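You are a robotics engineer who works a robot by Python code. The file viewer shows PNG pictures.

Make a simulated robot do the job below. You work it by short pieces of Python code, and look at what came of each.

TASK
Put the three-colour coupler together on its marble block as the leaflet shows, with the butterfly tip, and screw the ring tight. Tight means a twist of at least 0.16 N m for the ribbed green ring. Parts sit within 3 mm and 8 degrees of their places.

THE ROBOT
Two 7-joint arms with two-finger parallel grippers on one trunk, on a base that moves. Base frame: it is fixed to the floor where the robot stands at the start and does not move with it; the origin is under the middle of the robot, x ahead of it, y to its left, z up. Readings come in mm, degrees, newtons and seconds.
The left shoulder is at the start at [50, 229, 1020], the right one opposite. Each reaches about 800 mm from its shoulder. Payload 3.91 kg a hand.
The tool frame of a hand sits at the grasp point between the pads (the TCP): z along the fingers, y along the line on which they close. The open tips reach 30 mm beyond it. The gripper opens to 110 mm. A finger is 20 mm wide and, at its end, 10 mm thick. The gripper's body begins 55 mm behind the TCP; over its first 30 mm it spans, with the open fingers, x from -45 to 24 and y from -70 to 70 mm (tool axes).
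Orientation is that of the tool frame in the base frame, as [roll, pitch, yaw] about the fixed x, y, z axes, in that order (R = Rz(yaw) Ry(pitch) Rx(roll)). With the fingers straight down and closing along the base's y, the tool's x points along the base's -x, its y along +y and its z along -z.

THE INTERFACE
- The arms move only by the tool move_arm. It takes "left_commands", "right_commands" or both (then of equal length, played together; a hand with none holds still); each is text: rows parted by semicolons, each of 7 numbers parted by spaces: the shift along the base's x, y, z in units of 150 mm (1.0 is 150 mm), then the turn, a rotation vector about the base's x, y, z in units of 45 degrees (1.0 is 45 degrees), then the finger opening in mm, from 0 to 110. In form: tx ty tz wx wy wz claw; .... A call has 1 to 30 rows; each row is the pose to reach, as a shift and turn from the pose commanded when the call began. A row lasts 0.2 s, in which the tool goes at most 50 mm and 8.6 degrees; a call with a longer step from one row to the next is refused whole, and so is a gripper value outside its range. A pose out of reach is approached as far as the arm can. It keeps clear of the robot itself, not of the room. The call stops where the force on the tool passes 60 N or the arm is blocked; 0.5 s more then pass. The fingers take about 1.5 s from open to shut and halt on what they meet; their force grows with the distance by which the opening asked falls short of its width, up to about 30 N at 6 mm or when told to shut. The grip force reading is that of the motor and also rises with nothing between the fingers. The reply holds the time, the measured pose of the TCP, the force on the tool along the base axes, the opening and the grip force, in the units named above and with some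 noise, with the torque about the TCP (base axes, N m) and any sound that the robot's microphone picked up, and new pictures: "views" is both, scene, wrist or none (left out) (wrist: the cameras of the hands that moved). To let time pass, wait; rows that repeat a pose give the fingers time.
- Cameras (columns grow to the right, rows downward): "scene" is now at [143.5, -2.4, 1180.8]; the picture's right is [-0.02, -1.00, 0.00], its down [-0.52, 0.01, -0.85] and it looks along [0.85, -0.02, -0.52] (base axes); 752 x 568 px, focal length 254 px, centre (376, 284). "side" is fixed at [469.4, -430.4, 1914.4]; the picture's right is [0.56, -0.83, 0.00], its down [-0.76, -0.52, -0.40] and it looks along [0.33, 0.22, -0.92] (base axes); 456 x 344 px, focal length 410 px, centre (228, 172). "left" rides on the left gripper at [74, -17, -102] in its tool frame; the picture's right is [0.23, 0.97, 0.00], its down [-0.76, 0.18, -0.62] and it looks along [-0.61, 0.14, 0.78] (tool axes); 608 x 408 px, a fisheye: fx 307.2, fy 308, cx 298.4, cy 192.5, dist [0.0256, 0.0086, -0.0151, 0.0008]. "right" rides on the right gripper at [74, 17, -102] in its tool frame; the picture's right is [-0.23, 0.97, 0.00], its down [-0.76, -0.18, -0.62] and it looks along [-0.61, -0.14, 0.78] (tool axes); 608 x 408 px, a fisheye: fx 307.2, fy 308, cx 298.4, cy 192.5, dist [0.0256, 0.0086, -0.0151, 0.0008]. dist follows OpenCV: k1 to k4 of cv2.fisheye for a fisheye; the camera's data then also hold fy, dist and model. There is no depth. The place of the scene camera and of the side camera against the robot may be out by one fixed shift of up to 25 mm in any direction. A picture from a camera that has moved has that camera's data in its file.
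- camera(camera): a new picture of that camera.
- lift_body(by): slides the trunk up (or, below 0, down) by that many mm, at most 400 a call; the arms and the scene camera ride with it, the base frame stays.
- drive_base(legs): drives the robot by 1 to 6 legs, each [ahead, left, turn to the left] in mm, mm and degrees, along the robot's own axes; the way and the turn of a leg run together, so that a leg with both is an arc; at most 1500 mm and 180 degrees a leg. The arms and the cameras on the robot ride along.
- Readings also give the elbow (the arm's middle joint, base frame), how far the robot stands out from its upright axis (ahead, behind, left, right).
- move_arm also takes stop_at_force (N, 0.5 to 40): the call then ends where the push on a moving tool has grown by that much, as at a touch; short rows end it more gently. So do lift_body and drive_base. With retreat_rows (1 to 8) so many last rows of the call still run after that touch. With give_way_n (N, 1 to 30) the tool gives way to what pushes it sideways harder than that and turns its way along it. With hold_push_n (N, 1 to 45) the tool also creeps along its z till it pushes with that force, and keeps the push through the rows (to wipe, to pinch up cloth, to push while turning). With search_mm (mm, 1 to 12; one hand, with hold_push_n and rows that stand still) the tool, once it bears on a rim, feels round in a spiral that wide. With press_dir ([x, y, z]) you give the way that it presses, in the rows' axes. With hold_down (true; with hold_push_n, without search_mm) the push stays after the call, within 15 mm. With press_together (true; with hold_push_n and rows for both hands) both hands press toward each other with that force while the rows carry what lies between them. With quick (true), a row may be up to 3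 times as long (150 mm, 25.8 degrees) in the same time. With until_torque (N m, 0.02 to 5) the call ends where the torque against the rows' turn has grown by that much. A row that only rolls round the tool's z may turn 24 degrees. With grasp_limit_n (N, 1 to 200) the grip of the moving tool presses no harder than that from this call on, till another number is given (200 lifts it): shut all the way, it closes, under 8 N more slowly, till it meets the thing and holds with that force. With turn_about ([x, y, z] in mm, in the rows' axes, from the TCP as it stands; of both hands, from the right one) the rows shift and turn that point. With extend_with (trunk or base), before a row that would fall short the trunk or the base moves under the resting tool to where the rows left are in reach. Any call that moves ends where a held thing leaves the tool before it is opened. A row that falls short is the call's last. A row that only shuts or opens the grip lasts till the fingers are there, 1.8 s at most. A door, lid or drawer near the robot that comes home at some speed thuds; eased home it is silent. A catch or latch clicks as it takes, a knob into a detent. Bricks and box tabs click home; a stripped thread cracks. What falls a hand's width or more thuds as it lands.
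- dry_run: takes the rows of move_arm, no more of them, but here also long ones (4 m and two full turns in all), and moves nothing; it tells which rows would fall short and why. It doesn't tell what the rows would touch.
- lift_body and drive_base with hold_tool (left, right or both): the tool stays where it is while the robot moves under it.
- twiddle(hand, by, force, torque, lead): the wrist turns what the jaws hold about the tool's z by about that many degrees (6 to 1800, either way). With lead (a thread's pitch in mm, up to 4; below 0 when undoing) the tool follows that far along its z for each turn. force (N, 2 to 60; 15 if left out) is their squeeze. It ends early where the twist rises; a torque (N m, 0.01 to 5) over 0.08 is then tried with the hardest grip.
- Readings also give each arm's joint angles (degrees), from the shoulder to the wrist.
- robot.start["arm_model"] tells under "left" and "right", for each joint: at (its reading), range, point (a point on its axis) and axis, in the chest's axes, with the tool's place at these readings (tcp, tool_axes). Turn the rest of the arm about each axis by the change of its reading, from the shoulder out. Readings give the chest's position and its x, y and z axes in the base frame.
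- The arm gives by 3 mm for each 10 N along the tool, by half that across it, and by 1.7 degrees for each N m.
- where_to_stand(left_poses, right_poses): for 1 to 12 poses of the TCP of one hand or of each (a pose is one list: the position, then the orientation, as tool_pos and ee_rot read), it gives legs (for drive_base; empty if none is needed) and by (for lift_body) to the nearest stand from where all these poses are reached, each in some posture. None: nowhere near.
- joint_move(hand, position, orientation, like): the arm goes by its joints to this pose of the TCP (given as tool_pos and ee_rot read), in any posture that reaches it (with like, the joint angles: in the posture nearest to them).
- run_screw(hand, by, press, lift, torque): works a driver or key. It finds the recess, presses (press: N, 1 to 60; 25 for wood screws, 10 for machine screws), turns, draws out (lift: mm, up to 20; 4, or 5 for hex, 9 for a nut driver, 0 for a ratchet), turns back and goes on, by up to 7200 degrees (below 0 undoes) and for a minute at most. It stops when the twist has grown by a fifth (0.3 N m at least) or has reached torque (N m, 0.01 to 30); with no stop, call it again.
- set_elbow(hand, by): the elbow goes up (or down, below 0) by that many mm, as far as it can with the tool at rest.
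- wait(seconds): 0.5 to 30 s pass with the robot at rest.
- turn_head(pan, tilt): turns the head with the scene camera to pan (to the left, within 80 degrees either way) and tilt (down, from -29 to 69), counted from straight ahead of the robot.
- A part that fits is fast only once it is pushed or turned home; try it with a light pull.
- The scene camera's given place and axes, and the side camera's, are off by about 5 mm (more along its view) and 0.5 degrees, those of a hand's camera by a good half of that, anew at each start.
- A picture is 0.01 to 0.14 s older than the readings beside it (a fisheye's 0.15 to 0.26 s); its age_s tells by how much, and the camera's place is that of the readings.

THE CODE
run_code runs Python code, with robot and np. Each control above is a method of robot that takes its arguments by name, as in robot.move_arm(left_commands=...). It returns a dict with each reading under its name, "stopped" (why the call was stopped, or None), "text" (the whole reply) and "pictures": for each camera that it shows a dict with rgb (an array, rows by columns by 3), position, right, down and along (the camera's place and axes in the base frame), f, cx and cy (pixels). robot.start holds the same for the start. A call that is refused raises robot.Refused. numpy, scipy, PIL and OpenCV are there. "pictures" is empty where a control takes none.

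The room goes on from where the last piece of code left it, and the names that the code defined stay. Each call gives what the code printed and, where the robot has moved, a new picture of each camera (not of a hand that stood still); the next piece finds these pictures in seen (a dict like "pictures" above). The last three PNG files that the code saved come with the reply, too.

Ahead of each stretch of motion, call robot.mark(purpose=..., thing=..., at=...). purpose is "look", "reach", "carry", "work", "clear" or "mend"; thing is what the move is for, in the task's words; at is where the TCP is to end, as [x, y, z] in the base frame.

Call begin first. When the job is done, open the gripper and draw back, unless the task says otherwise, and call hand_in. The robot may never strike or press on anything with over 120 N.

Request:
begin()

```text
The code runs in /workdir/runs/start0.
t: 0.0
left_tool_pos: [400.5, 112.7, 1187.4]
left_ee_rot: [-180.0, 0.0, -179.9]
left_ft_force: [0.0, 0.3, -0.7]
left_torque: [0.01, 0.0, 0.04]
left_grip_width: 110.0
left_grasp_force: 0.0
left_joint angles: [138.3, 22.8, -94.6, 73.0, -49.3, 115.2, -122.1]
left_elbow: [245.2, 327.8, 1236.2]
right_tool_pos: [377.7, -297.9, 1138.1]
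right_ee_rot: [180.0, -0.1, 179.9]
right_ft_force: [0.8, 0.1, -0.5]
right_torque: [0.0, 0.02, -0.02]
right_grip_width: 110.4
right_grasp_force: 0.1
right_joint angles: [-14.7, 136.2, 41.9, 91.4, -43.5, 103.9, -149.0]
right_elbow: [120.4, -435.1, 1240.0]
trunk travel left (down, up): [-240.0, 263.0]
robot x, y, heading: [1.3, 0.4, -0.0]
stands out: [448.0, 295.0, 396.0, 508.0]
chest position: [-0.3, -0.0, 1019.4]
chest axes: [[1.0, 0.0, 0.0], [0.0, 1.0, 0.0], [0.0, 0.0, 1.0]]
head pan, tilt: [-1.2, 31.4]
at 0 s; pictures: scene, right, left, side
```

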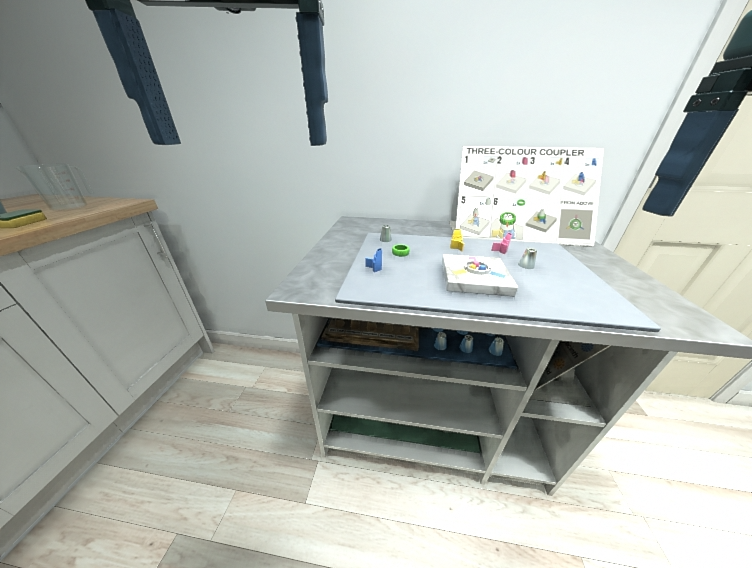

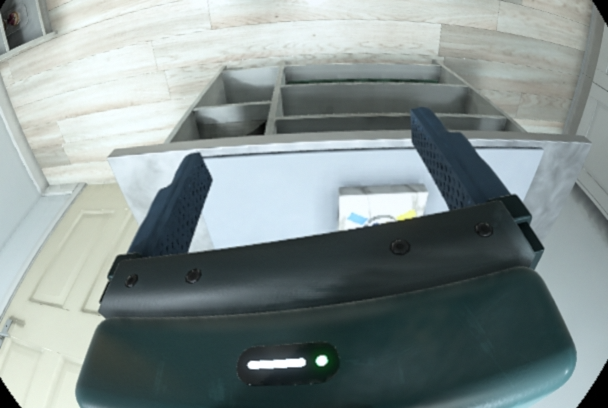

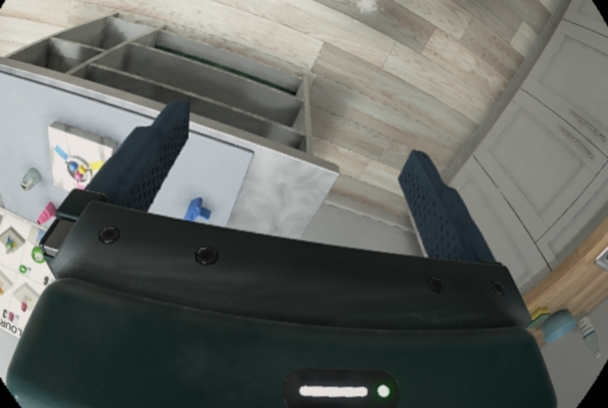

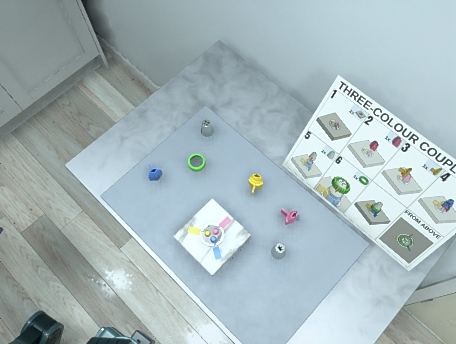

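```python
import numpy as np, cv2
from PIL import Image
print(robot.start.keys())
P=robot.start['pictures']
for k,v in P.items():
    print(k,{a:(b if a!='rgb' else b.shape) for a,b in v.items()})
def crop(pic,box,s,name):
    im=Image.fromarray(pic['rgb'] if isinstance(pic,dict) else pic).crop(box)
    im=im.resize((int(im.width*s),int(im.height*s)),Image.BICUBIC); im.save(name)
crop(P['scene'],(440,135,620,255),7,'a.png')
crop(P['side'],(275,65,456,280),6,'b.png')
crop(P['side'],(130,105,310,285),6,'c.png')
print(robot.start['arm_model'])
```

```text
dict_keys(['stopped', 'text', 't', 'left_tool_pos', 'left_ee_rot', 'left_ft_force', 'left_torque', 'left_grip_width', 'left_grasp_force', 'left_joint angles', 'left_elbow', 'right_tool_pos', 'right_ee_rot', 'right_ft_force', 'right_torque', 'right_grip_width', 'right_grasp_force', 'right_joint angles', 'right_elbow', 'trunk travel left (down, up)', 'robot x, y, heading', 'stands out', 'chest position', 'chest axes', 'head pan, tilt', 'pictures', 'arm_model'])
scene {'position': array([ 143.5,   -2.4, 1180.8]), 'right': array([-0.021 , -0.9998,  0.    ]), 'down': array([-0.5214,  0.0109, -0.8533]), 'along': array([ 0.8531, -0.0179, -0.5215]), 'f': 253.5, 'cx': 376.0, 'cy': 284.0, 'age_s': 0.018, 'rgb': (568, 752, 3)}
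right {'position': array([ 303.2, -280. , 1240.1]), 'right': array([ 0.2288,  0.9735, -0.0011]), 'down': array([ 0.7614, -0.1783,  0.6234]), 'along': array([ 0.6066, -0.1434, -0.782 ]), 'f': 307.2, 'cx': 298.4, 'cy': 192.5, 'fy': 308.0, 'dist': array([ 0.0256,  0.0086, -0.0151,  0.0008]), 'model': 'fisheye', 'age_s': 0.223, 'rgb': (408, 608, 3)}
left {'position': array([ 326.3,   94.9, 1290.7]), 'right': array([-2.281e-01,  9.736e-01, -4.000e-04]), 'down': array([0.7609, 0.1785, 0.6239]), 'along': array([ 0.6075,  0.1419, -0.7815]), 'f': 307.2, 'cx': 298.4, 'cy': 192.5, 'fy': 308.0, 'dist': array([ 0.0256,  0.0086, -0.0151,  0.0008]), 'model': 'fisheye', 'age_s': 0.192, 'rgb': (408, 608, 3)}
side {'position': array([ 469.4, -430.4, 1914.4]), 'right': array([ 0.563 , -0.8264,  0.    ]), 'down': array([-0.7592, -0.5173, -0.395 ]), 'along': array([ 0.3264,  0.2224, -0.9187]), 'f': 409.9, 'cx': 228.0, 'cy': 172.0, 'age_s': 0.043, 'rgb': (344, 456, 3)}
{'left': {'at': [138.31, 22.8, -94.59, 73.05, -49.31, 115.16, -122.1], 'range': [[-66.0, 170.0], [-23.0, 147.0], [-147.0, 147.0], [2.0, 144.0], [-164.0, 164.0], [-115.0, 115.0], [-172.0, 172.0]], 'point': [[50.0, 164.6, 0.0], [50.0, 229.0, 0.0], [107.0, 265.0, 64.0], [246.4, 330.7, 218.1], [302.5, 270.0, 270.8], [400.8, 113.7, 357.6], [400.8, 113.7, 302.6]], 'axis': [[0.0, -1.0, 0.0], [-0.7467, 0.0, 0.6651], [-0.6132, -0.3875, -0.6884], [0.7237, 0.0738, -0.6862], [-0.4817, 0.766, -0.4257], [0.8465, 0.5324, 0.0], [-0.0003, 0.0005, 1.0]], 'slides': [False, False, False, False, False, False, False], 'tcp': [400.9, 113.6, 167.6], 'tool_axes': [[-1.0, -0.0011, -0.0003], [-0.0011, 1.0, -0.0005], [0.0003, -0.0005, -1.0]]}, 'right': {'at': [-14.68, 136.19, 41.91, 91.42, -43.53, 103.94, -148.96], 'range': [[-66.0, 170.0], [-23.0, 147.0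], [-147.0, 147.0], [2.0, 144.0], [-164.0, 164.0], [-115.0, 115.0], [-172.0, 172.0]], 'point': [[50.0, -164.6, 0.0], [50.0, -229.0, 0.0], [67.0, -293.4, 64.9], [123.4, -434.0, 221.6], [207.4, -399.7, 258.8], [377.2, -297.9, 308.1], [377.2, -297.9, 253.1]], 'axis': [[0.0, -1.0, 0.0], [-0.9673, 0.0, 0.2535], [0.1829, -0.6923, 0.698], [-0.5156, 0.537, 0.6677], [0.8323, 0.499, 0.2414], [-0.514, 0.8578, -0.001], [0.0008, -0.0007, -1.0]], 'slides': [False, False, False, False, False, False, False], 'tcp': [377.4, -298.0, 118.1], 'tool_axes': [[-1.0, 0.0018, -0.0008], [0.0018, 1.0, -0.0007], [0.0008, -0.0007, -1.0]]}}
at 0 s; pictures: a.png, b.png, c.png
```

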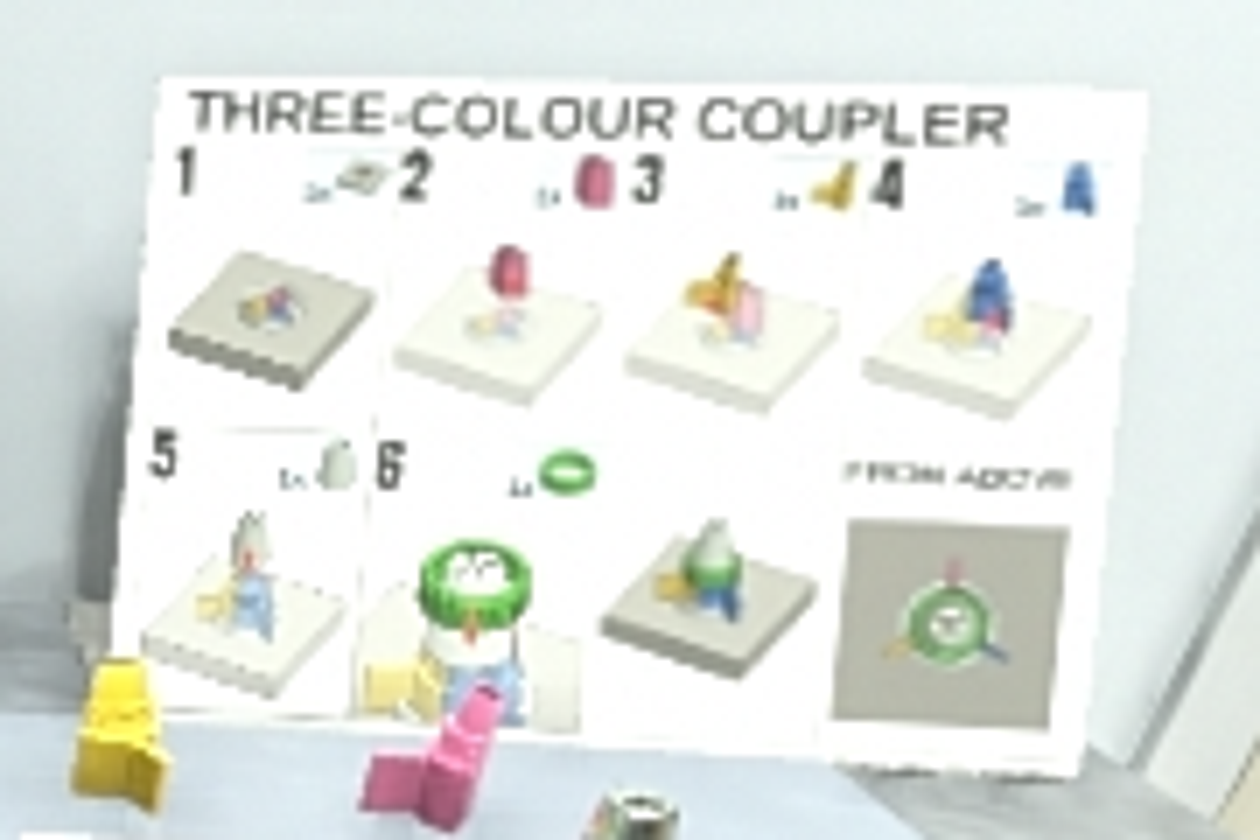

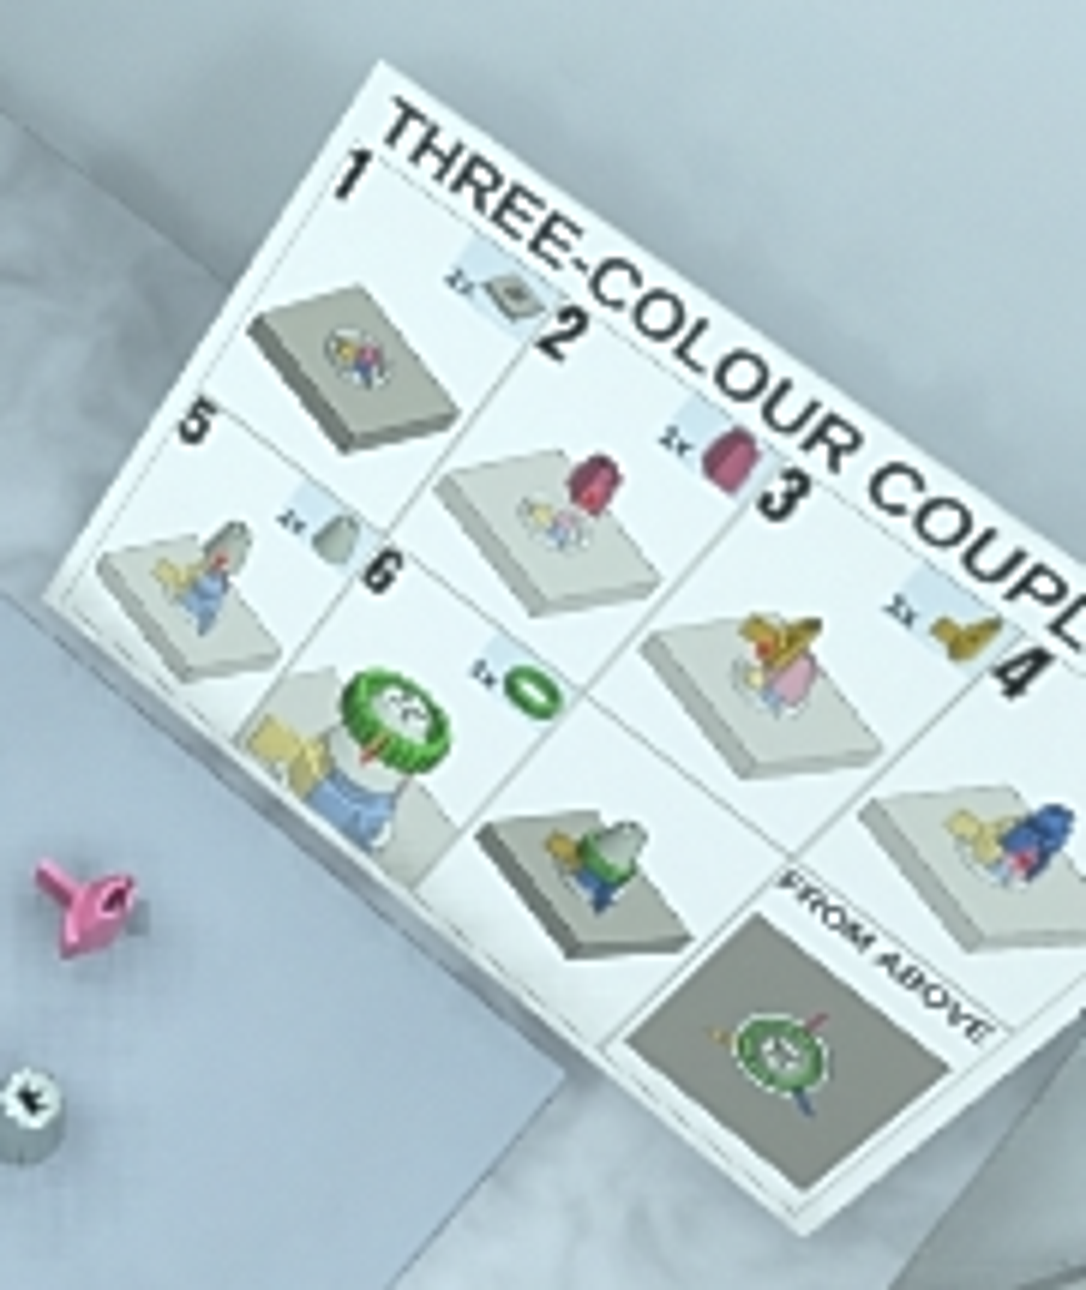

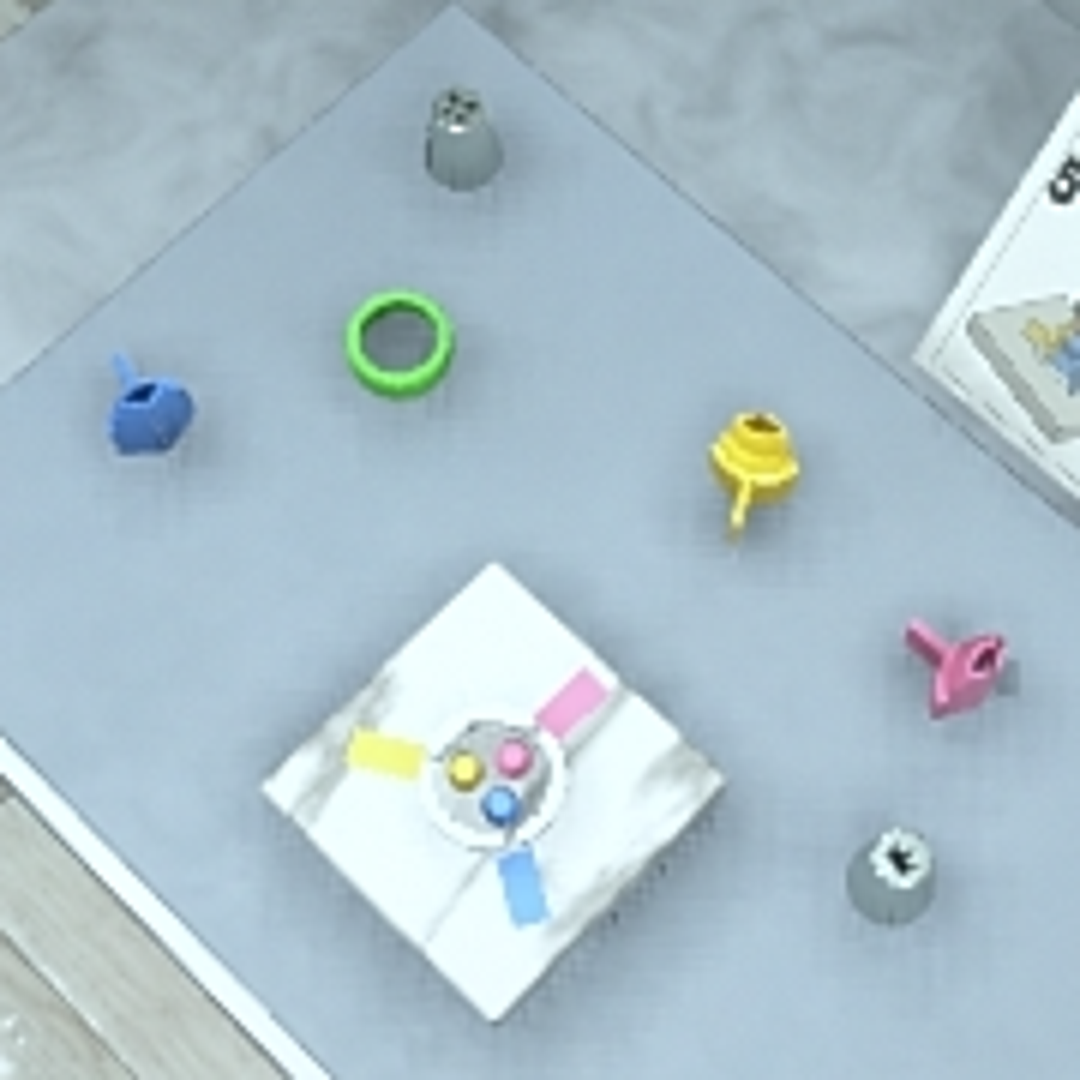

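```python
def shot(cam,n=6):
    ims=[]
    for i in range(n):
        r=robot.camera(camera=cam); p=r['pictures'][cam]; ims.append(p['rgb'].astype(np.float32))
    q=dict(p); q['rgb']=np.clip(np.mean(ims,0)+.5,0,255).astype(np.uint8); q['all']=ims
    return q
S0=shot('scene'); D0=shot('side')
print(np.std(S0['all'],0).mean(), np.std(D0['all'],0).mean())
def crop(pic,box,s,name,grid=0):
    rgb=pic['rgb'] if isinstance(pic,dict) else pic
    im=Image.fromarray(rgb).crop(box)
    im=im.resize((int(im.width*s),int(im.height*s)),Image.LANCZOS); im.save(name)
crop(S0,(355,215,425,285),14,'a.png')
crop(S0,(435,220,545,305),11,'b.png')
crop(D0,(130,105,310,285),6,'c.png')
```

```text
0.65505075 0.66275877
at 0 s; pictures: a.png, b.png, c.png
```

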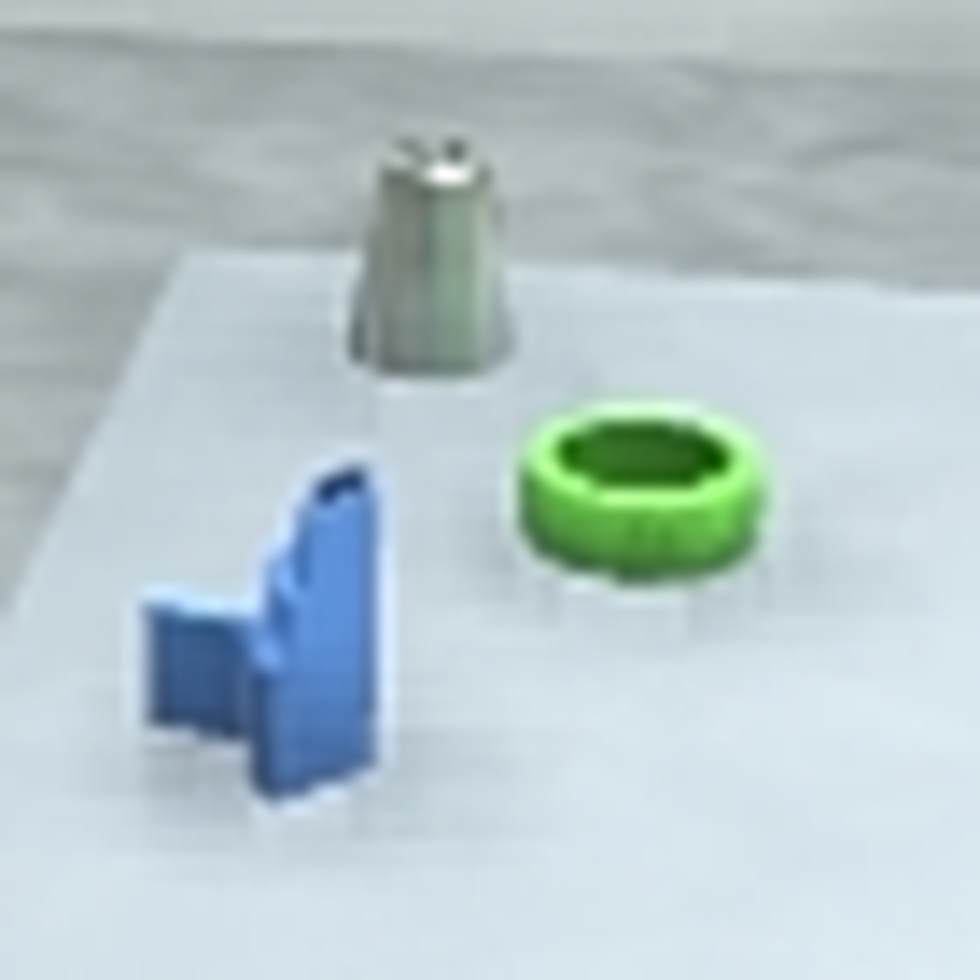

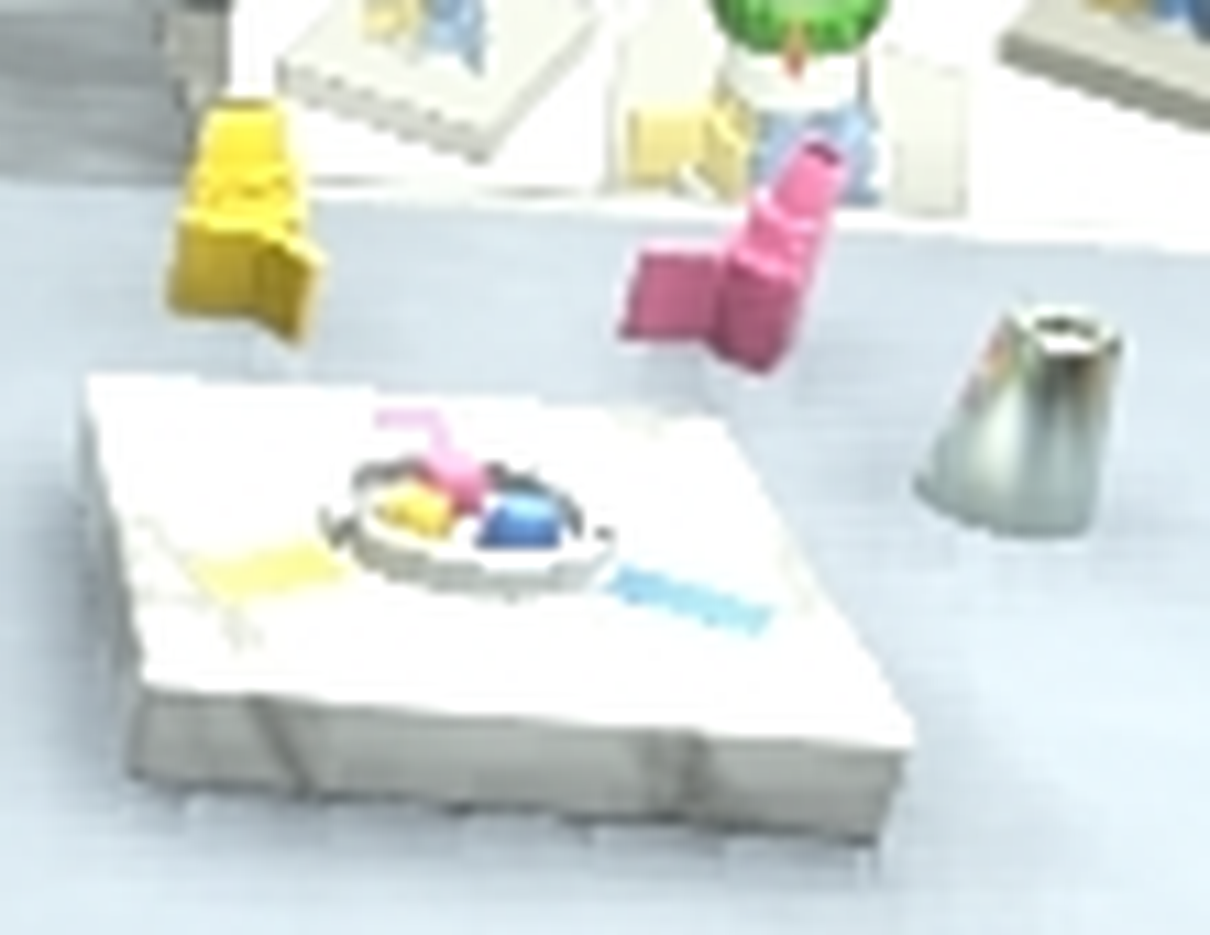

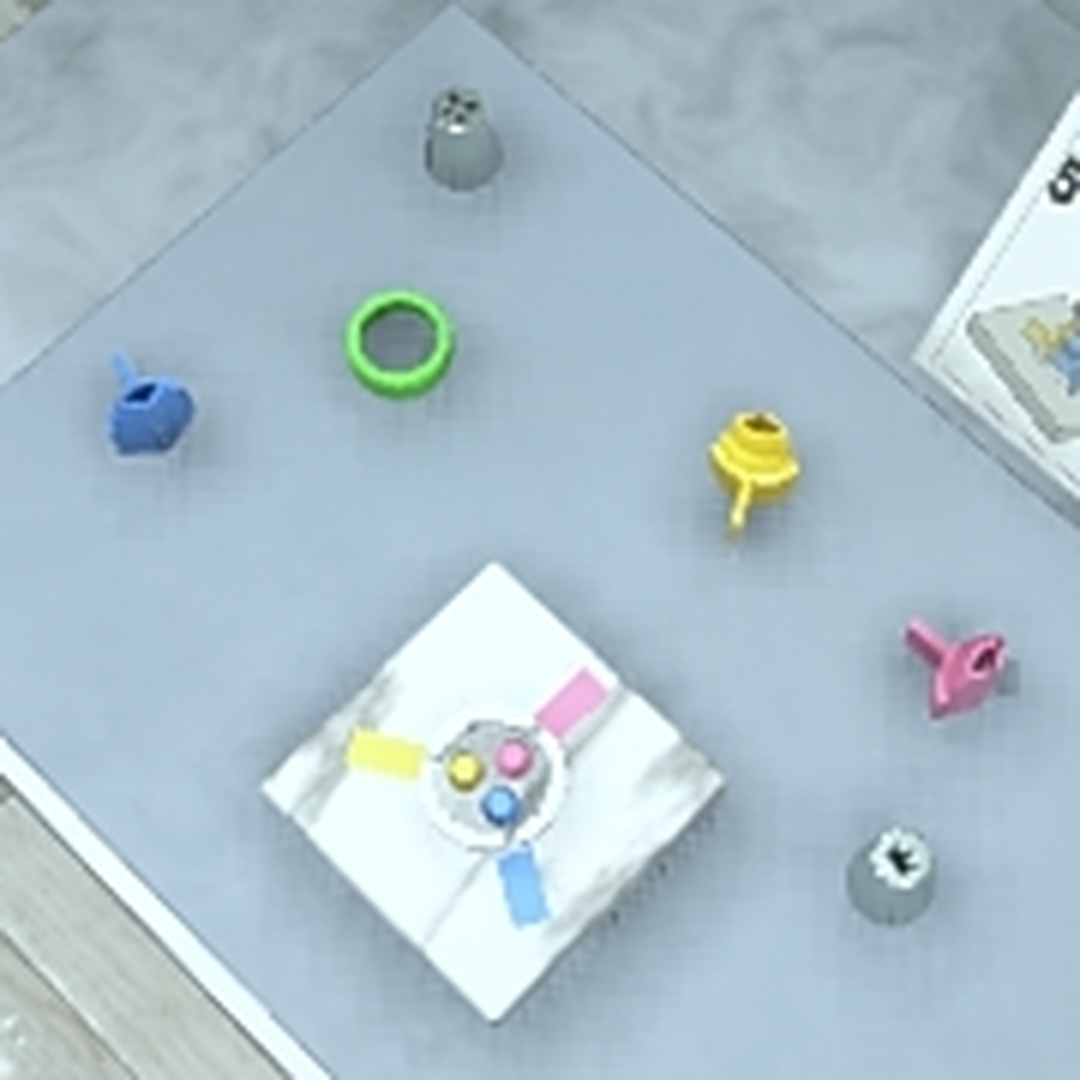

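```python
from scipy.spatial.transform import Rotation as Rot
from scipy.optimize import least_squares
def proj(p,X):
    X=np.atleast_2d(np.array(X,float))-p['position']
    x=X@p['right'];y=X@p['down'];z=X@p['along']
    if p.get('model')=='fisheye':
        r=np.hypot(x,y); th=np.arctan2(r,z); k=p['dist']
        td=th*(1+k[0]*th**2+k[1]*th**4+k[2]*th**6+k[3]*th**8)
        s=td/np.maximum(r,1e-9)
        return np.c_[p['f']*x*s+p['cx'],p['fy']*y*s+p['cy']]
    return np.c_[p['f']*x/z+p['cx'],p['f']*y/z+p['cy']]
def ray(p,u,v):
    if p.get('model')=='fisheye':
        a=(u-p['cx'])/p['f'];b=(v-p['cy'])/p['fy'];td=np.hypot(a,b);th=td;k=p['dist']
        for i in range(20): th=td/(1+k[0]*th**2+k[1]*th**4+k[2]*th**6+k[3]*th**8)
        s=np.sin(th)/max(td,1e-9); d=a*s*p['right']+b*s*p['down']+np.cos(th)*p['along']
    else: d=(u-p['cx'])/p['f']*p['right']+(v-p['cy'])/p['f']*p['down']+p['along']
    return d/np.linalg.norm(d)
def onz(p,u,v,z):
    d=ray(p,u,v); return p['position']+d*(z-p['position'][2])/d[2]
def tri(obs):
    A=np.zeros((3,3));b=np.zeros(3)
    for p,u,v in obs:
        d=ray(p,u,v);M=np.eye(3)-np.outer(d,d);A+=M;b+=M@p['position']
    X=np.linalg.solve(A,b)
    res=[np.linalg.norm(np.cross(X-p['position'],ray(p,u,v))) for p,u,v in obs]
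    return X,np.round(res,1)
np.set_printoptions(precision=2,suppress=True,linewidth=160)
R0=shot('right');L0=shot('left')
sa=lambda x,y:(S0,355+x/14,215+y/14)
sb=lambda x,y:(S0,435+x/11,220+y/11)
dc=lambda x,y:(D0,130+x/6,105+y/6)
pts={'blkFL':(sb(145,685),dc(262,790)),'blkFR':(sb(912,745),dc(494,1022)),'blkBR':(sb(722,418),dc(724,780)),'blkBL':(sb(87,372),dc(494,562)),
'ring':(sa(643,455),dc(400,337)),'tipB':(sa(437,160),dc(457,108)),'tipS':(sb(1063,328),dc(900,858)),'bluetop':(sa(340,487),dc(143,394)),'pinktop':(sb(820,153),dc(987,657)),'yeltop':(sb(248,103),dc(762,424)),
'pegblue':(sb(522,505),dc(501,804))}
for k,o in pts.items(): print(k,*tri(o))
crop(R0,(320,170,440,240),9,'a.png')
crop(L0,(0,100,240,290),5,'b.png')
```

```text
blkFL [ 607.09 -169.37  898.64] [2. 2.]
blkFR [ 582.73 -306.98  899.27] [0.3 0.3]
blkBR [ 718.29 -329.92  902.44] [0.1 0.1]
blkBL [ 744.49 -191.9   902.12] [2.5 2.5]
ring [812.41 -90.27 891.34] [3. 3.]
tipB [912.28 -52.92 919.9 ] [2.8 2.8]
tipS [ 727.18 -408.55  920.16] [0.2 0.2]
bluetop [714.52 -25.26 927.85] [3.2 3.2]
pinktop [ 818.36 -393.95  928.38] [1. 1.]
yeltop [ 854.51 -258.2   929.41] [2.3 2.3]
pegblue [ 656.09 -258.92  912.24] [1.4 1.4]
at 0 s; pictures: a.png, b.png
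```

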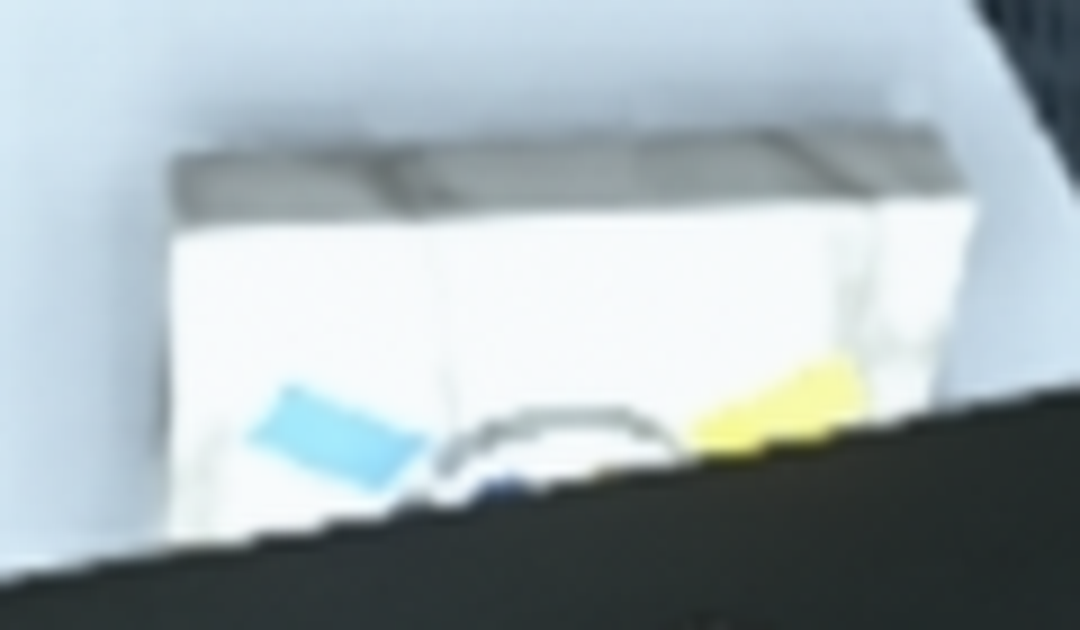

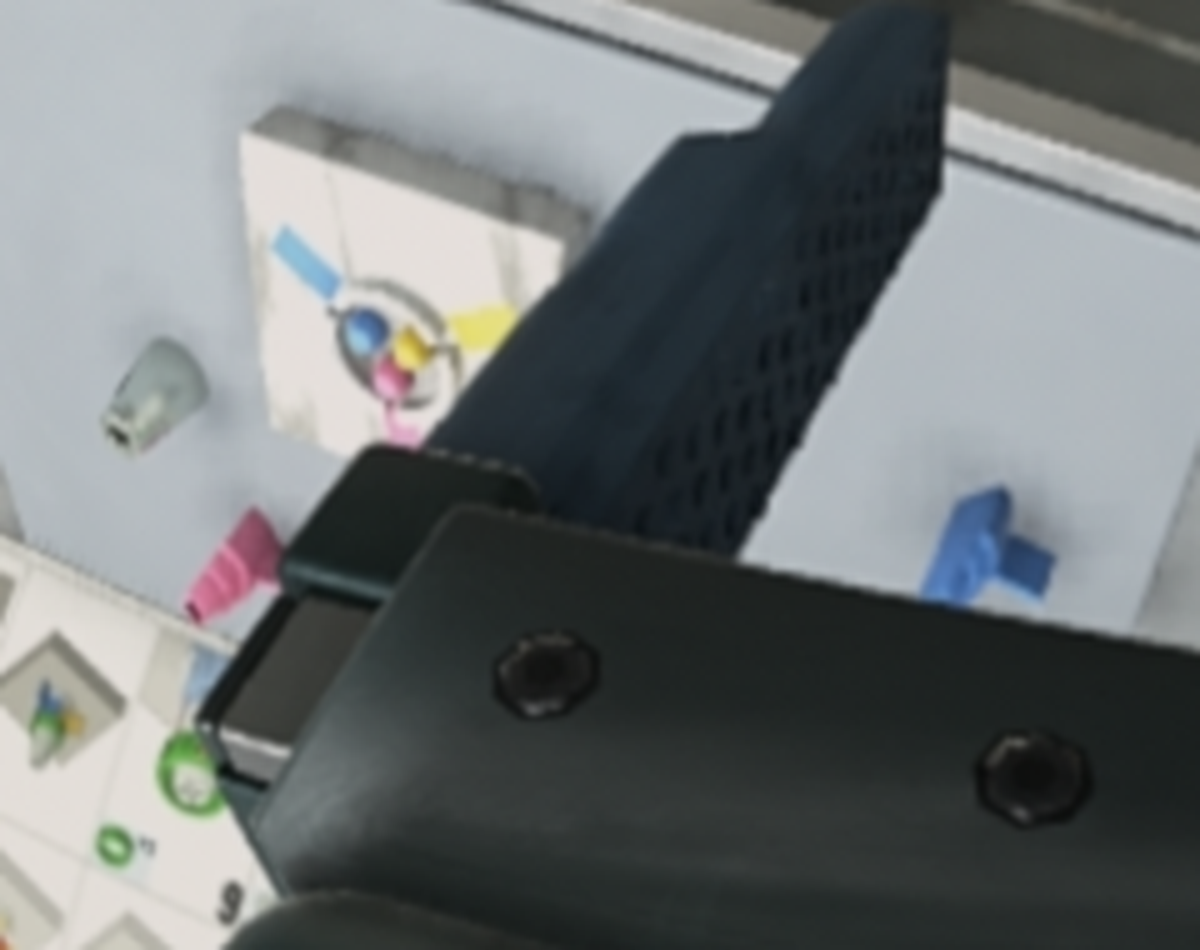

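```python
ra=lambda x,y:(R0,320+x/9,170+y/9)
lb=lambda x,y:(L0,x/5,100+y/5)
print('FR',tri([ra(172,233),lb(240,133)]),tri([ra(172,233),lb(240,133),pts['blkFR'][1]]))
print('FL',tri([ra(977,197),lb(563,240)]))
print('FRlow',tri([ra(172,155),lb(277,106)]))
for n,(s,d) in {'tabFL':((266,301),(65,165)),'tabBL':((341,216),(219,40)),'matFL':((335,299),(101,202)),'matBL':((368,233),(206,106)),'matBR':((574,246),(369,244))}.items():
    print(n,tri([(S0,*s),(D0,*d)]))
for n,s in {'tab front right':(750,346),'matFR':(660,328),'leafL':(455,237),'leafR':(595,246)}.items(): print(n,onz(S0,*s,875))
for n,s in {'footL':(321,456),'footM':(483,484),'footR':(553,494),'cabL':(213,352),'cabL2':(0,562)}.items(): print(n,onz(S0,*s,0))
print('leaf top',tri([(S0,463,146),(D0,338,75)]))
crop(S0,(240,130,752,520),2.5,'a.png')
crop(D0,(0,0,456,344),2.5,'b.png')
```

```text
FR (array([ 586.43, -286.92,  900.64]), array([0.5, 0.5])) (array([ 588.5 , -295.74,  893.46]), array([ 9.1,  3.5, 11.9]))
FL (array([ 610.29, -152.3 ,  899.12]), array([0.6, 0.6]))
FRlow (array([ 586.47, -284.84,  880.5 ]), array([0.2, 0.2]))
tabFL (array([603.31, 224.74, 856.79]), array([5., 5.]))
tabBL (array([1213.72,  117.79,  863.11]), array([6.6, 6.6]))
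matFL (array([577.09,  64.36, 874.89]), array([10.5, 10.5]))
matBL (array([981.51,   2.46, 872.14]), array([5.8, 5.8]))
matBR (array([ 859.07, -603.21,  881.74]), array([19.3, 19.3]))
tab front right [ 434.39 -626.52  875.  ]
matFR [ 481.02 -521.24  875.  ]
leafL [ 937.45 -281.43  875.  ]
leafR [ 852.95 -688.66  875.  ]
footL [684.17 219.08   0.  ]
footM [ 571.33 -428.68    0.  ]
footR [ 534.26 -681.97    0.  ]
cabL [1287.08  985.64    0.  ]
cabL2 [ 396.68 1194.38    0.  ]
leaf top (array([1093.12, -312.35, 1132.31]), array([1.5, 1.5]))
at 0 s; pictures: a.png, b.png
```

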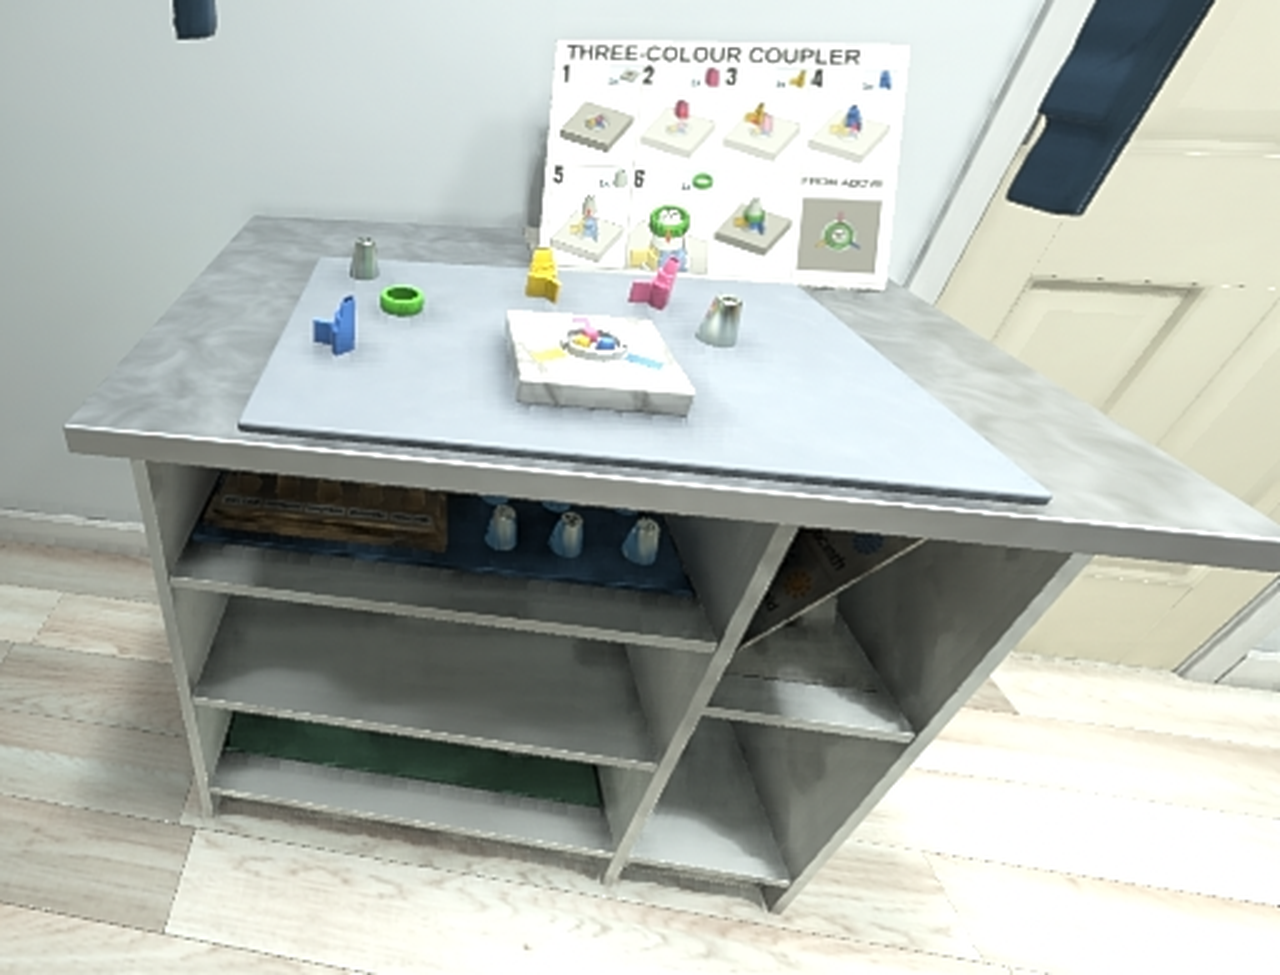

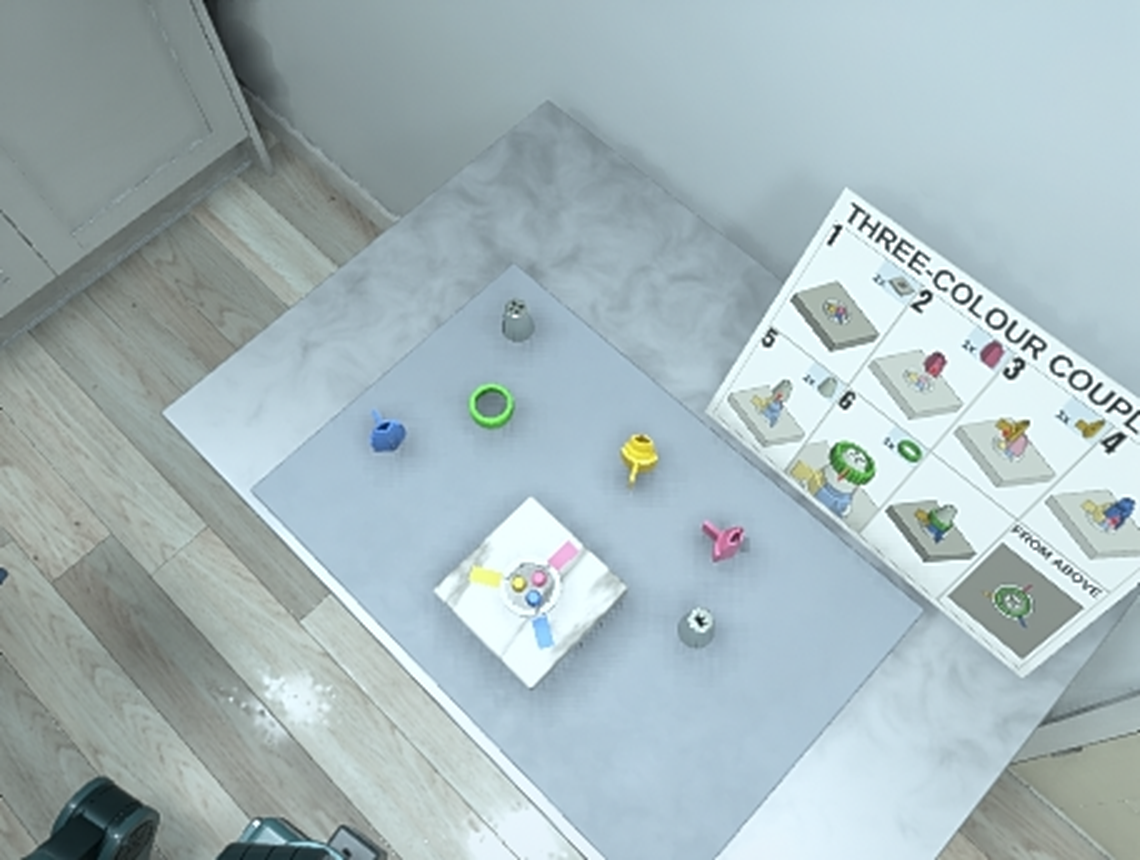

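```python
crop(D0,(0,270,180,344),7,'a.png')
print(proj(D0,[[377,-316,1330],[137,237,200],[0,-18,0],[220,-18,0],[300,-18,0]]))
for px in [(45,311),(62,322),(62,340)]: print(px,onz(D0,*px,0),onz(D0,*px,150),onz(D0,*px,300))
Lp=[[735,20,916,180,0,-123],[644,-257,940,180,0,50],[915,-35,920,180,0,-90],[915,-35,1020,180,0,-90],[815,-72,912,180,0,-90],[666,-231,960,180,0,-90],[666,-231,1040,180,0,-90]]
Rp=[[824,-345,916,180,0,85],[700,-237,940,180,0,-10],[830,-250,916,180,0,21],[830,-250,1020,180,0,21],[654,-199,940,180,0,-70],[654,-199,1020,180,0,-70]]
try:
    r=robot.where_to_stand(left_poses=Lp,right_poses=Rp); print(r['text'])
except Exception as e: print(e)
```

```text
[[115.11 358.25]
 [ 40.51 320.3 ]
 [ 81.87 389.17]
 [116.5  341.65]
 [128.41 325.32]]
(45, 311) [137.67 326.03   0.  ] [163.67 266.76 150.  ] [189.66 207.49 300.  ]
(62, 322) [146.34 231.78   0.  ] [171.65 179.89 150.  ] [196.97 128.01 300.  ]
(62, 340) [ 92.46 180.9    0.  ] [122.   133.01 150.  ] [151.53  85.11 300.  ]
legs: [[300.0, -225.0, 0.0]]
by: 100.0
at 0 s; pictures: scene, side, a.png
```

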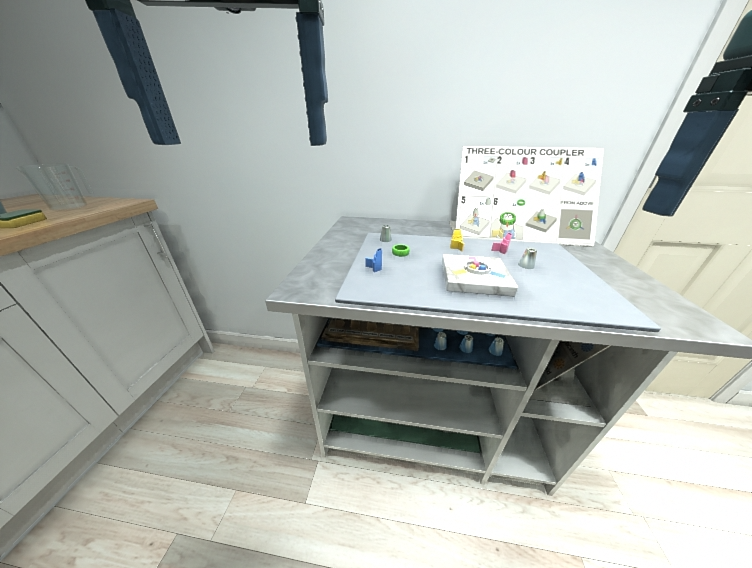

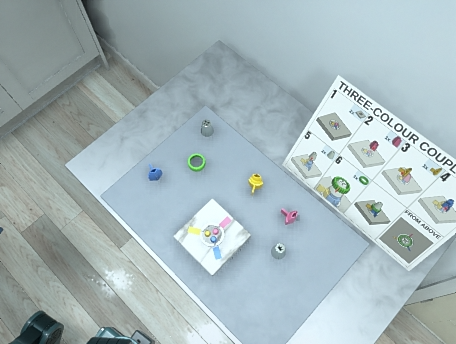

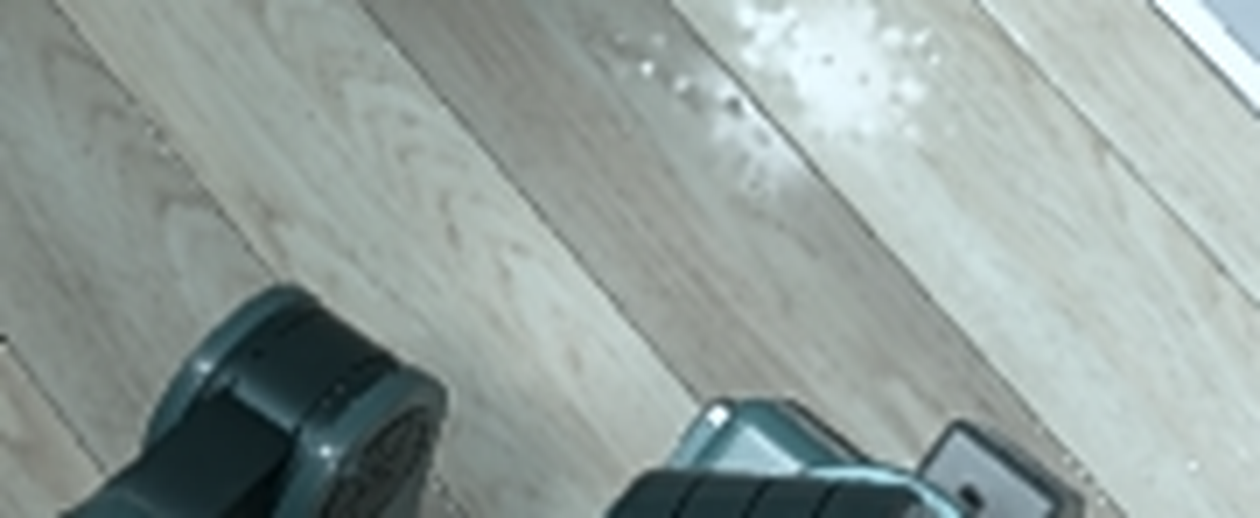

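```python
AM=robot.start['arm_model']
def fk(h,q):
    m=AM[h];R=np.eye(3);t=np.zeros(3);pts=[]
    for i in range(7):
        p=np.array(m['point'][i]);a=np.array(m['axis'][i]);a=a/np.linalg.norm(a)
        pts.append(R@p+t)
        Ri=Rot.from_rotvec(a*np.radians(q[i]-m['at'][i])).as_matrix()
        t=R@(p-Ri@p)+t;R=R@Ri
    return R@np.array(m['tcp'])+t,R@np.array(m['tool_axes']).T,pts
def RM(rpy): return Rot.from_euler('xyz',rpy,degrees=True).as_matrix()
def ik(h,pos,rpy,q0,chest,head):
    Rc=RM([0,0,head]);p=Rc.T@(np.array(pos)-chest);Rt=Rc.T@RM(rpy)
    rg=np.array(AM[h]['range'],float); rg[6]=[-500,500]
    def f(q):
        a,R,_=fk(h,q);return np.r_[a-p,Rot.from_matrix(R@Rt.T).as_rotvec()*300,(q-q0)*0.02]
    s=least_squares(f,np.clip(q0,rg[:,0]+.1,rg[:,1]-.1),bounds=(rg[:,0],rg[:,1]))
    return s.x,np.linalg.norm(s.fun[:6]),Rc@fk(h,s.x)[2][3]+chest
def uv2xy(u,v): return RM([0,0,-10])[:2,:2]@[u,v]
for zc in (1020,1100):
  ch=np.r_[uv2xy(350,-85),zc]; print(ch)
  for h,PP in (('left',Lp),('right',Rp)):
    q=np.array(AM[h]['at'])
    for p in PP:
        q,e,el=ik(h,p[:3],p[3:],q,ch,-10);print(h,p,q.round(),round(e,1),el.round())
```

```text
[ 329.92 -144.49 1020.  ]
left [735, 20, 916, 180, 0, -123] [ 127.   57. -115.  122.  -71.   86.  -54.] 0.0 [ 612.  294. 1122.]
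left [644, -257, 940, 180, 0, 50] [ 162.  -17. -137.  102.    0.   53.  106.] 0.0 [ 501.  -49. 1294.]
left [915, -35, 920, 180, 0, -90] [ 128.   21. -143.   73.  -43.   72.  -53.] 0.0 [ 674.  128. 1188.]
left [915, -35, 1020, 180, 0, -90] [ 134.   19. -140.   63.  -39.   86.  -57.] 0.0 [ 657.  119. 1215.]
left [815, -72, 912, 180, 0, -90] [ 139.   21. -144.   98.  -44.   62.  -37.] 0.0 [ 639.  136. 1229.]
left [666, -231, 960, 180, 0, -90] [ 148.    1. -125.  103.  -30.   62.  -15.] 0.0 [ 587.   29. 1278.]
left [666, -231, 1040, 180, 0, -90] [ 153.    3. -121.   94.  -26.   75.  -18.] 0.0 [ 568.   47. 1291.]
right [824, -345, 916, 180, 0, 85] [-66. 147.  72.  91. -70.  81. -41.] 41.9 [ 559. -573. 1124.]
right [700, -237, 940, 180, 0, -10] [-66. 147.  84. 115. -69.  83.  80.] 53.4 [ 557. -572. 1128.]
right [830, -250, 916, 180, 0, 21] [-66. 147.  75. 100. -71.  75.  33.] 102.9 [ 558. -572. 1125.]
right [830, -250, 1020, 180, 0, 21] [-66. 147.  89.  95. -69.  89.  32.] 109.0 [ 557. -572. 1130.]
right [654, -199, 940, 180, 0, -70] [-66. 147.  88. 123. -68.  81. 149.] 71.2 [ 557. -572. 1129.]
right [654, -199, 1020, 180, 0, -70] [-56. 147.  90. 117. -56.  86. 145.] 74.9 [ 533. -567. 1173.]
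[ 329.92 -144.49 1100.  ]
left [735, 20, 916, 180, 0, -123] [ 115.   58. -117.  124.  -83.   78.  -51.] 0.0 [ 626.  294. 1166.]
left [644, -257, 940, 180, 0, 50] [ 153.  -22. -138.  106.   -5.   40.  109.] 0.0 [ 536.  -77. 1346.]
left [915, -35, 920, 180, 0, -90] [ 121.   21. -145.   75.  -46.   63.  -51.] 0.0 [ 693.  124. 1236.]
left [915, -35, 1020, 180, 0, -90] [ 129.   21. -142.   71.  -42.   75.  -54.] 0.0 [ 670.  128. 1274.]
left [815, -72, 912, 180, 0, -90] [ 130.   19. -147.  100.  -49.   51.  -34.] 0.0 [ 668.  121. 1279.]
left [666, -231, 960, 180, 0, -90] [ 140.   -3. -129.  107.  -38.   50.   -9.] 0.0 [ 616.    4. 1330.]
left [666, -231, 1040, 180, 0, -90] [ 146.    2. -123.  103.  -33.   63.  -12.] 0.0 [ 596.   35. 1352.]
right [824, -345, 916, 180, 0, 85] [-66. 147.  60.  96. -71.  68. -40.] 53.3 [ 559. -574. 1201.]
right [700, -237, 940, 180, 0, -10] [-66. 147.  72. 119. -75.  71.  81.] 60.6 [ 559. -573. 1204.]
right [830, -250, 916, 180, 0, 21] [-66. 147.  65. 104. -74.  64.  33.] 113.5 [ 559. -574. 1202.]
right [830, -250, 1020, 180, 0, 21] [-66. 147.  78.  99. -71.  78.  32.] 102.3 [ 558. -572. 1206.]
right [654, -199, 940, 180, 0, -70] [-66. 147.  75. 127. -75.  69. 150.] 78.5 [ 558. -572. 1205.]
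right [654, -199, 1020, 180, 0, -70] [-66. 147.  88. 123. -68.  81. 149.] 71.2 [ 557. -572. 1209.]
at 0 s; pictures: none, as the robot has not moved
```

```python
seq=[[824,-345,916,-95],[700,-237,940,-190],[830,-250,916,-159],[654,-199,940,-250],[735,20,916,-123],[644,-257,940,50],[915,-35,920,-30],[915,-35,1020,-30],[666,-231,1040,-60],[815,-72,912,-60],[666,-231,960,-60]]
for u,v in ((340,-200),(340,-150)):
  ch=np.r_[uv2xy(u,v),1020]; print(ch)
  q=np.array(AM['left']['at'])
  for p in seq:
        q,e,el=ik('left',p[:3],[180,0,p[3]],q,ch,-10);print(p,q.round(),round(e,1),el.round())
```

```text
[ 300.11 -256.   1020.  ]
[824, -345, 916, -95] [ 117.    2. -119.   64.  -53.   79.  -34.] 0.0 [ 666.  -93. 1150.]
[700, -237, 940, -190] [ 121.   31. -105.  110.  -64.   83. -106.] 0.0 [ 650.   58. 1158.]
[830, -250, 916, -159] [ 114.   21. -111.   79.  -66.   83.  -97.] 0.0 [ 675.    6. 1134.]
[654, -199, 940, -250] [ 117.   40.  -96.  123.  -67.   88. -159.] 0.0 [ 643.  101. 1131.]
[735, 20, 916, -123] [ 118.   75. -105.  115.  -78.   98.  -73.] 0.0 [ 529.  235. 1062.]
[644, -257, 940, 50] [ 164.   -3. -147.  117.   -8.   49.   98.] 0.0 [ 483.  -81. 1313.]
[915, -35, 920, -30] [ 127.   31. -147.   66.  -46.   76.   -7.] 0.0 [ 639.   67. 1171.]
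[915, -35, 1020, -30] [ 132.   27. -145.   55.  -43.   90.  -11.] 0.0 [ 627.   52. 1197.]
[666, -231, 1040, -60] [ 154.   22. -126.  107.  -34.   78.    8.] 0.0 [ 542.   39. 1279.]
[815, -72, 912, -60] [ 138.   39. -145.   97.  -55.   70.  -16.] 0.0 [ 597.  113. 1194.]
[666, -231, 960, -60] [ 149.   21. -131.  115.  -41.   64.   12.] 0.0 [ 566.   28. 1266.]
[ 308.79 -206.76 1020.  ]
[824, -345, 916, -95] [ 114.   -6. -118.   54.  -53.   82.  -33.] 0.0 [ 668.  -90. 1136.]
[700, -237, 940, -190] [ 119.   22. -102.  104.  -65.   83. -102.] 0.0 [ 672.   61. 1157.]
[830, -250, 916, -159] [ 112.   14. -109.   74.  -66.   84.  -94.] 0.0 [ 689.   15. 1128.]
[654, -199, 940, -250] [ 114.   30.  -93.  118.  -68.   88. -153.] 0.0 [ 673.  101. 1131.]
[735, 20, 916, -123] [ 117.   68. -104.  118.  -76.   95.  -64.] 0.0 [ 565.  266. 1075.]
[644, -257, 940, 50] [ 162.   -7. -141.  111.   -8.   51.  104.] 0.0 [ 498.  -61. 1305.]
[915, -35, 920, -30] [ 128.   25. -147.   68.  -43.   74.   -2.] 0.0 [ 651.   91. 1180.]
[915, -35, 1020, -30] [ 133.   23. -145.   58.  -40.   88.   -5.] 0.0 [ 637.   78. 1207.]
[666, -231, 1040, -60] [ 153.   14. -123.  101.  -31.   76.   10.] 0.0 [ 556.   43. 1286.]
[815, -72, 912, -60] [ 137.   32. -143.   97.  -51.   67.  -12.] 0.0 [ 616.  127. 1207.]
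[666, -231, 960, -60] [ 147.   12. -127.  110.  -37.   63.   14.] 0.0 [ 579.   30. 1271.]
at 0 s; pictures: none, as the robot has not moved
```

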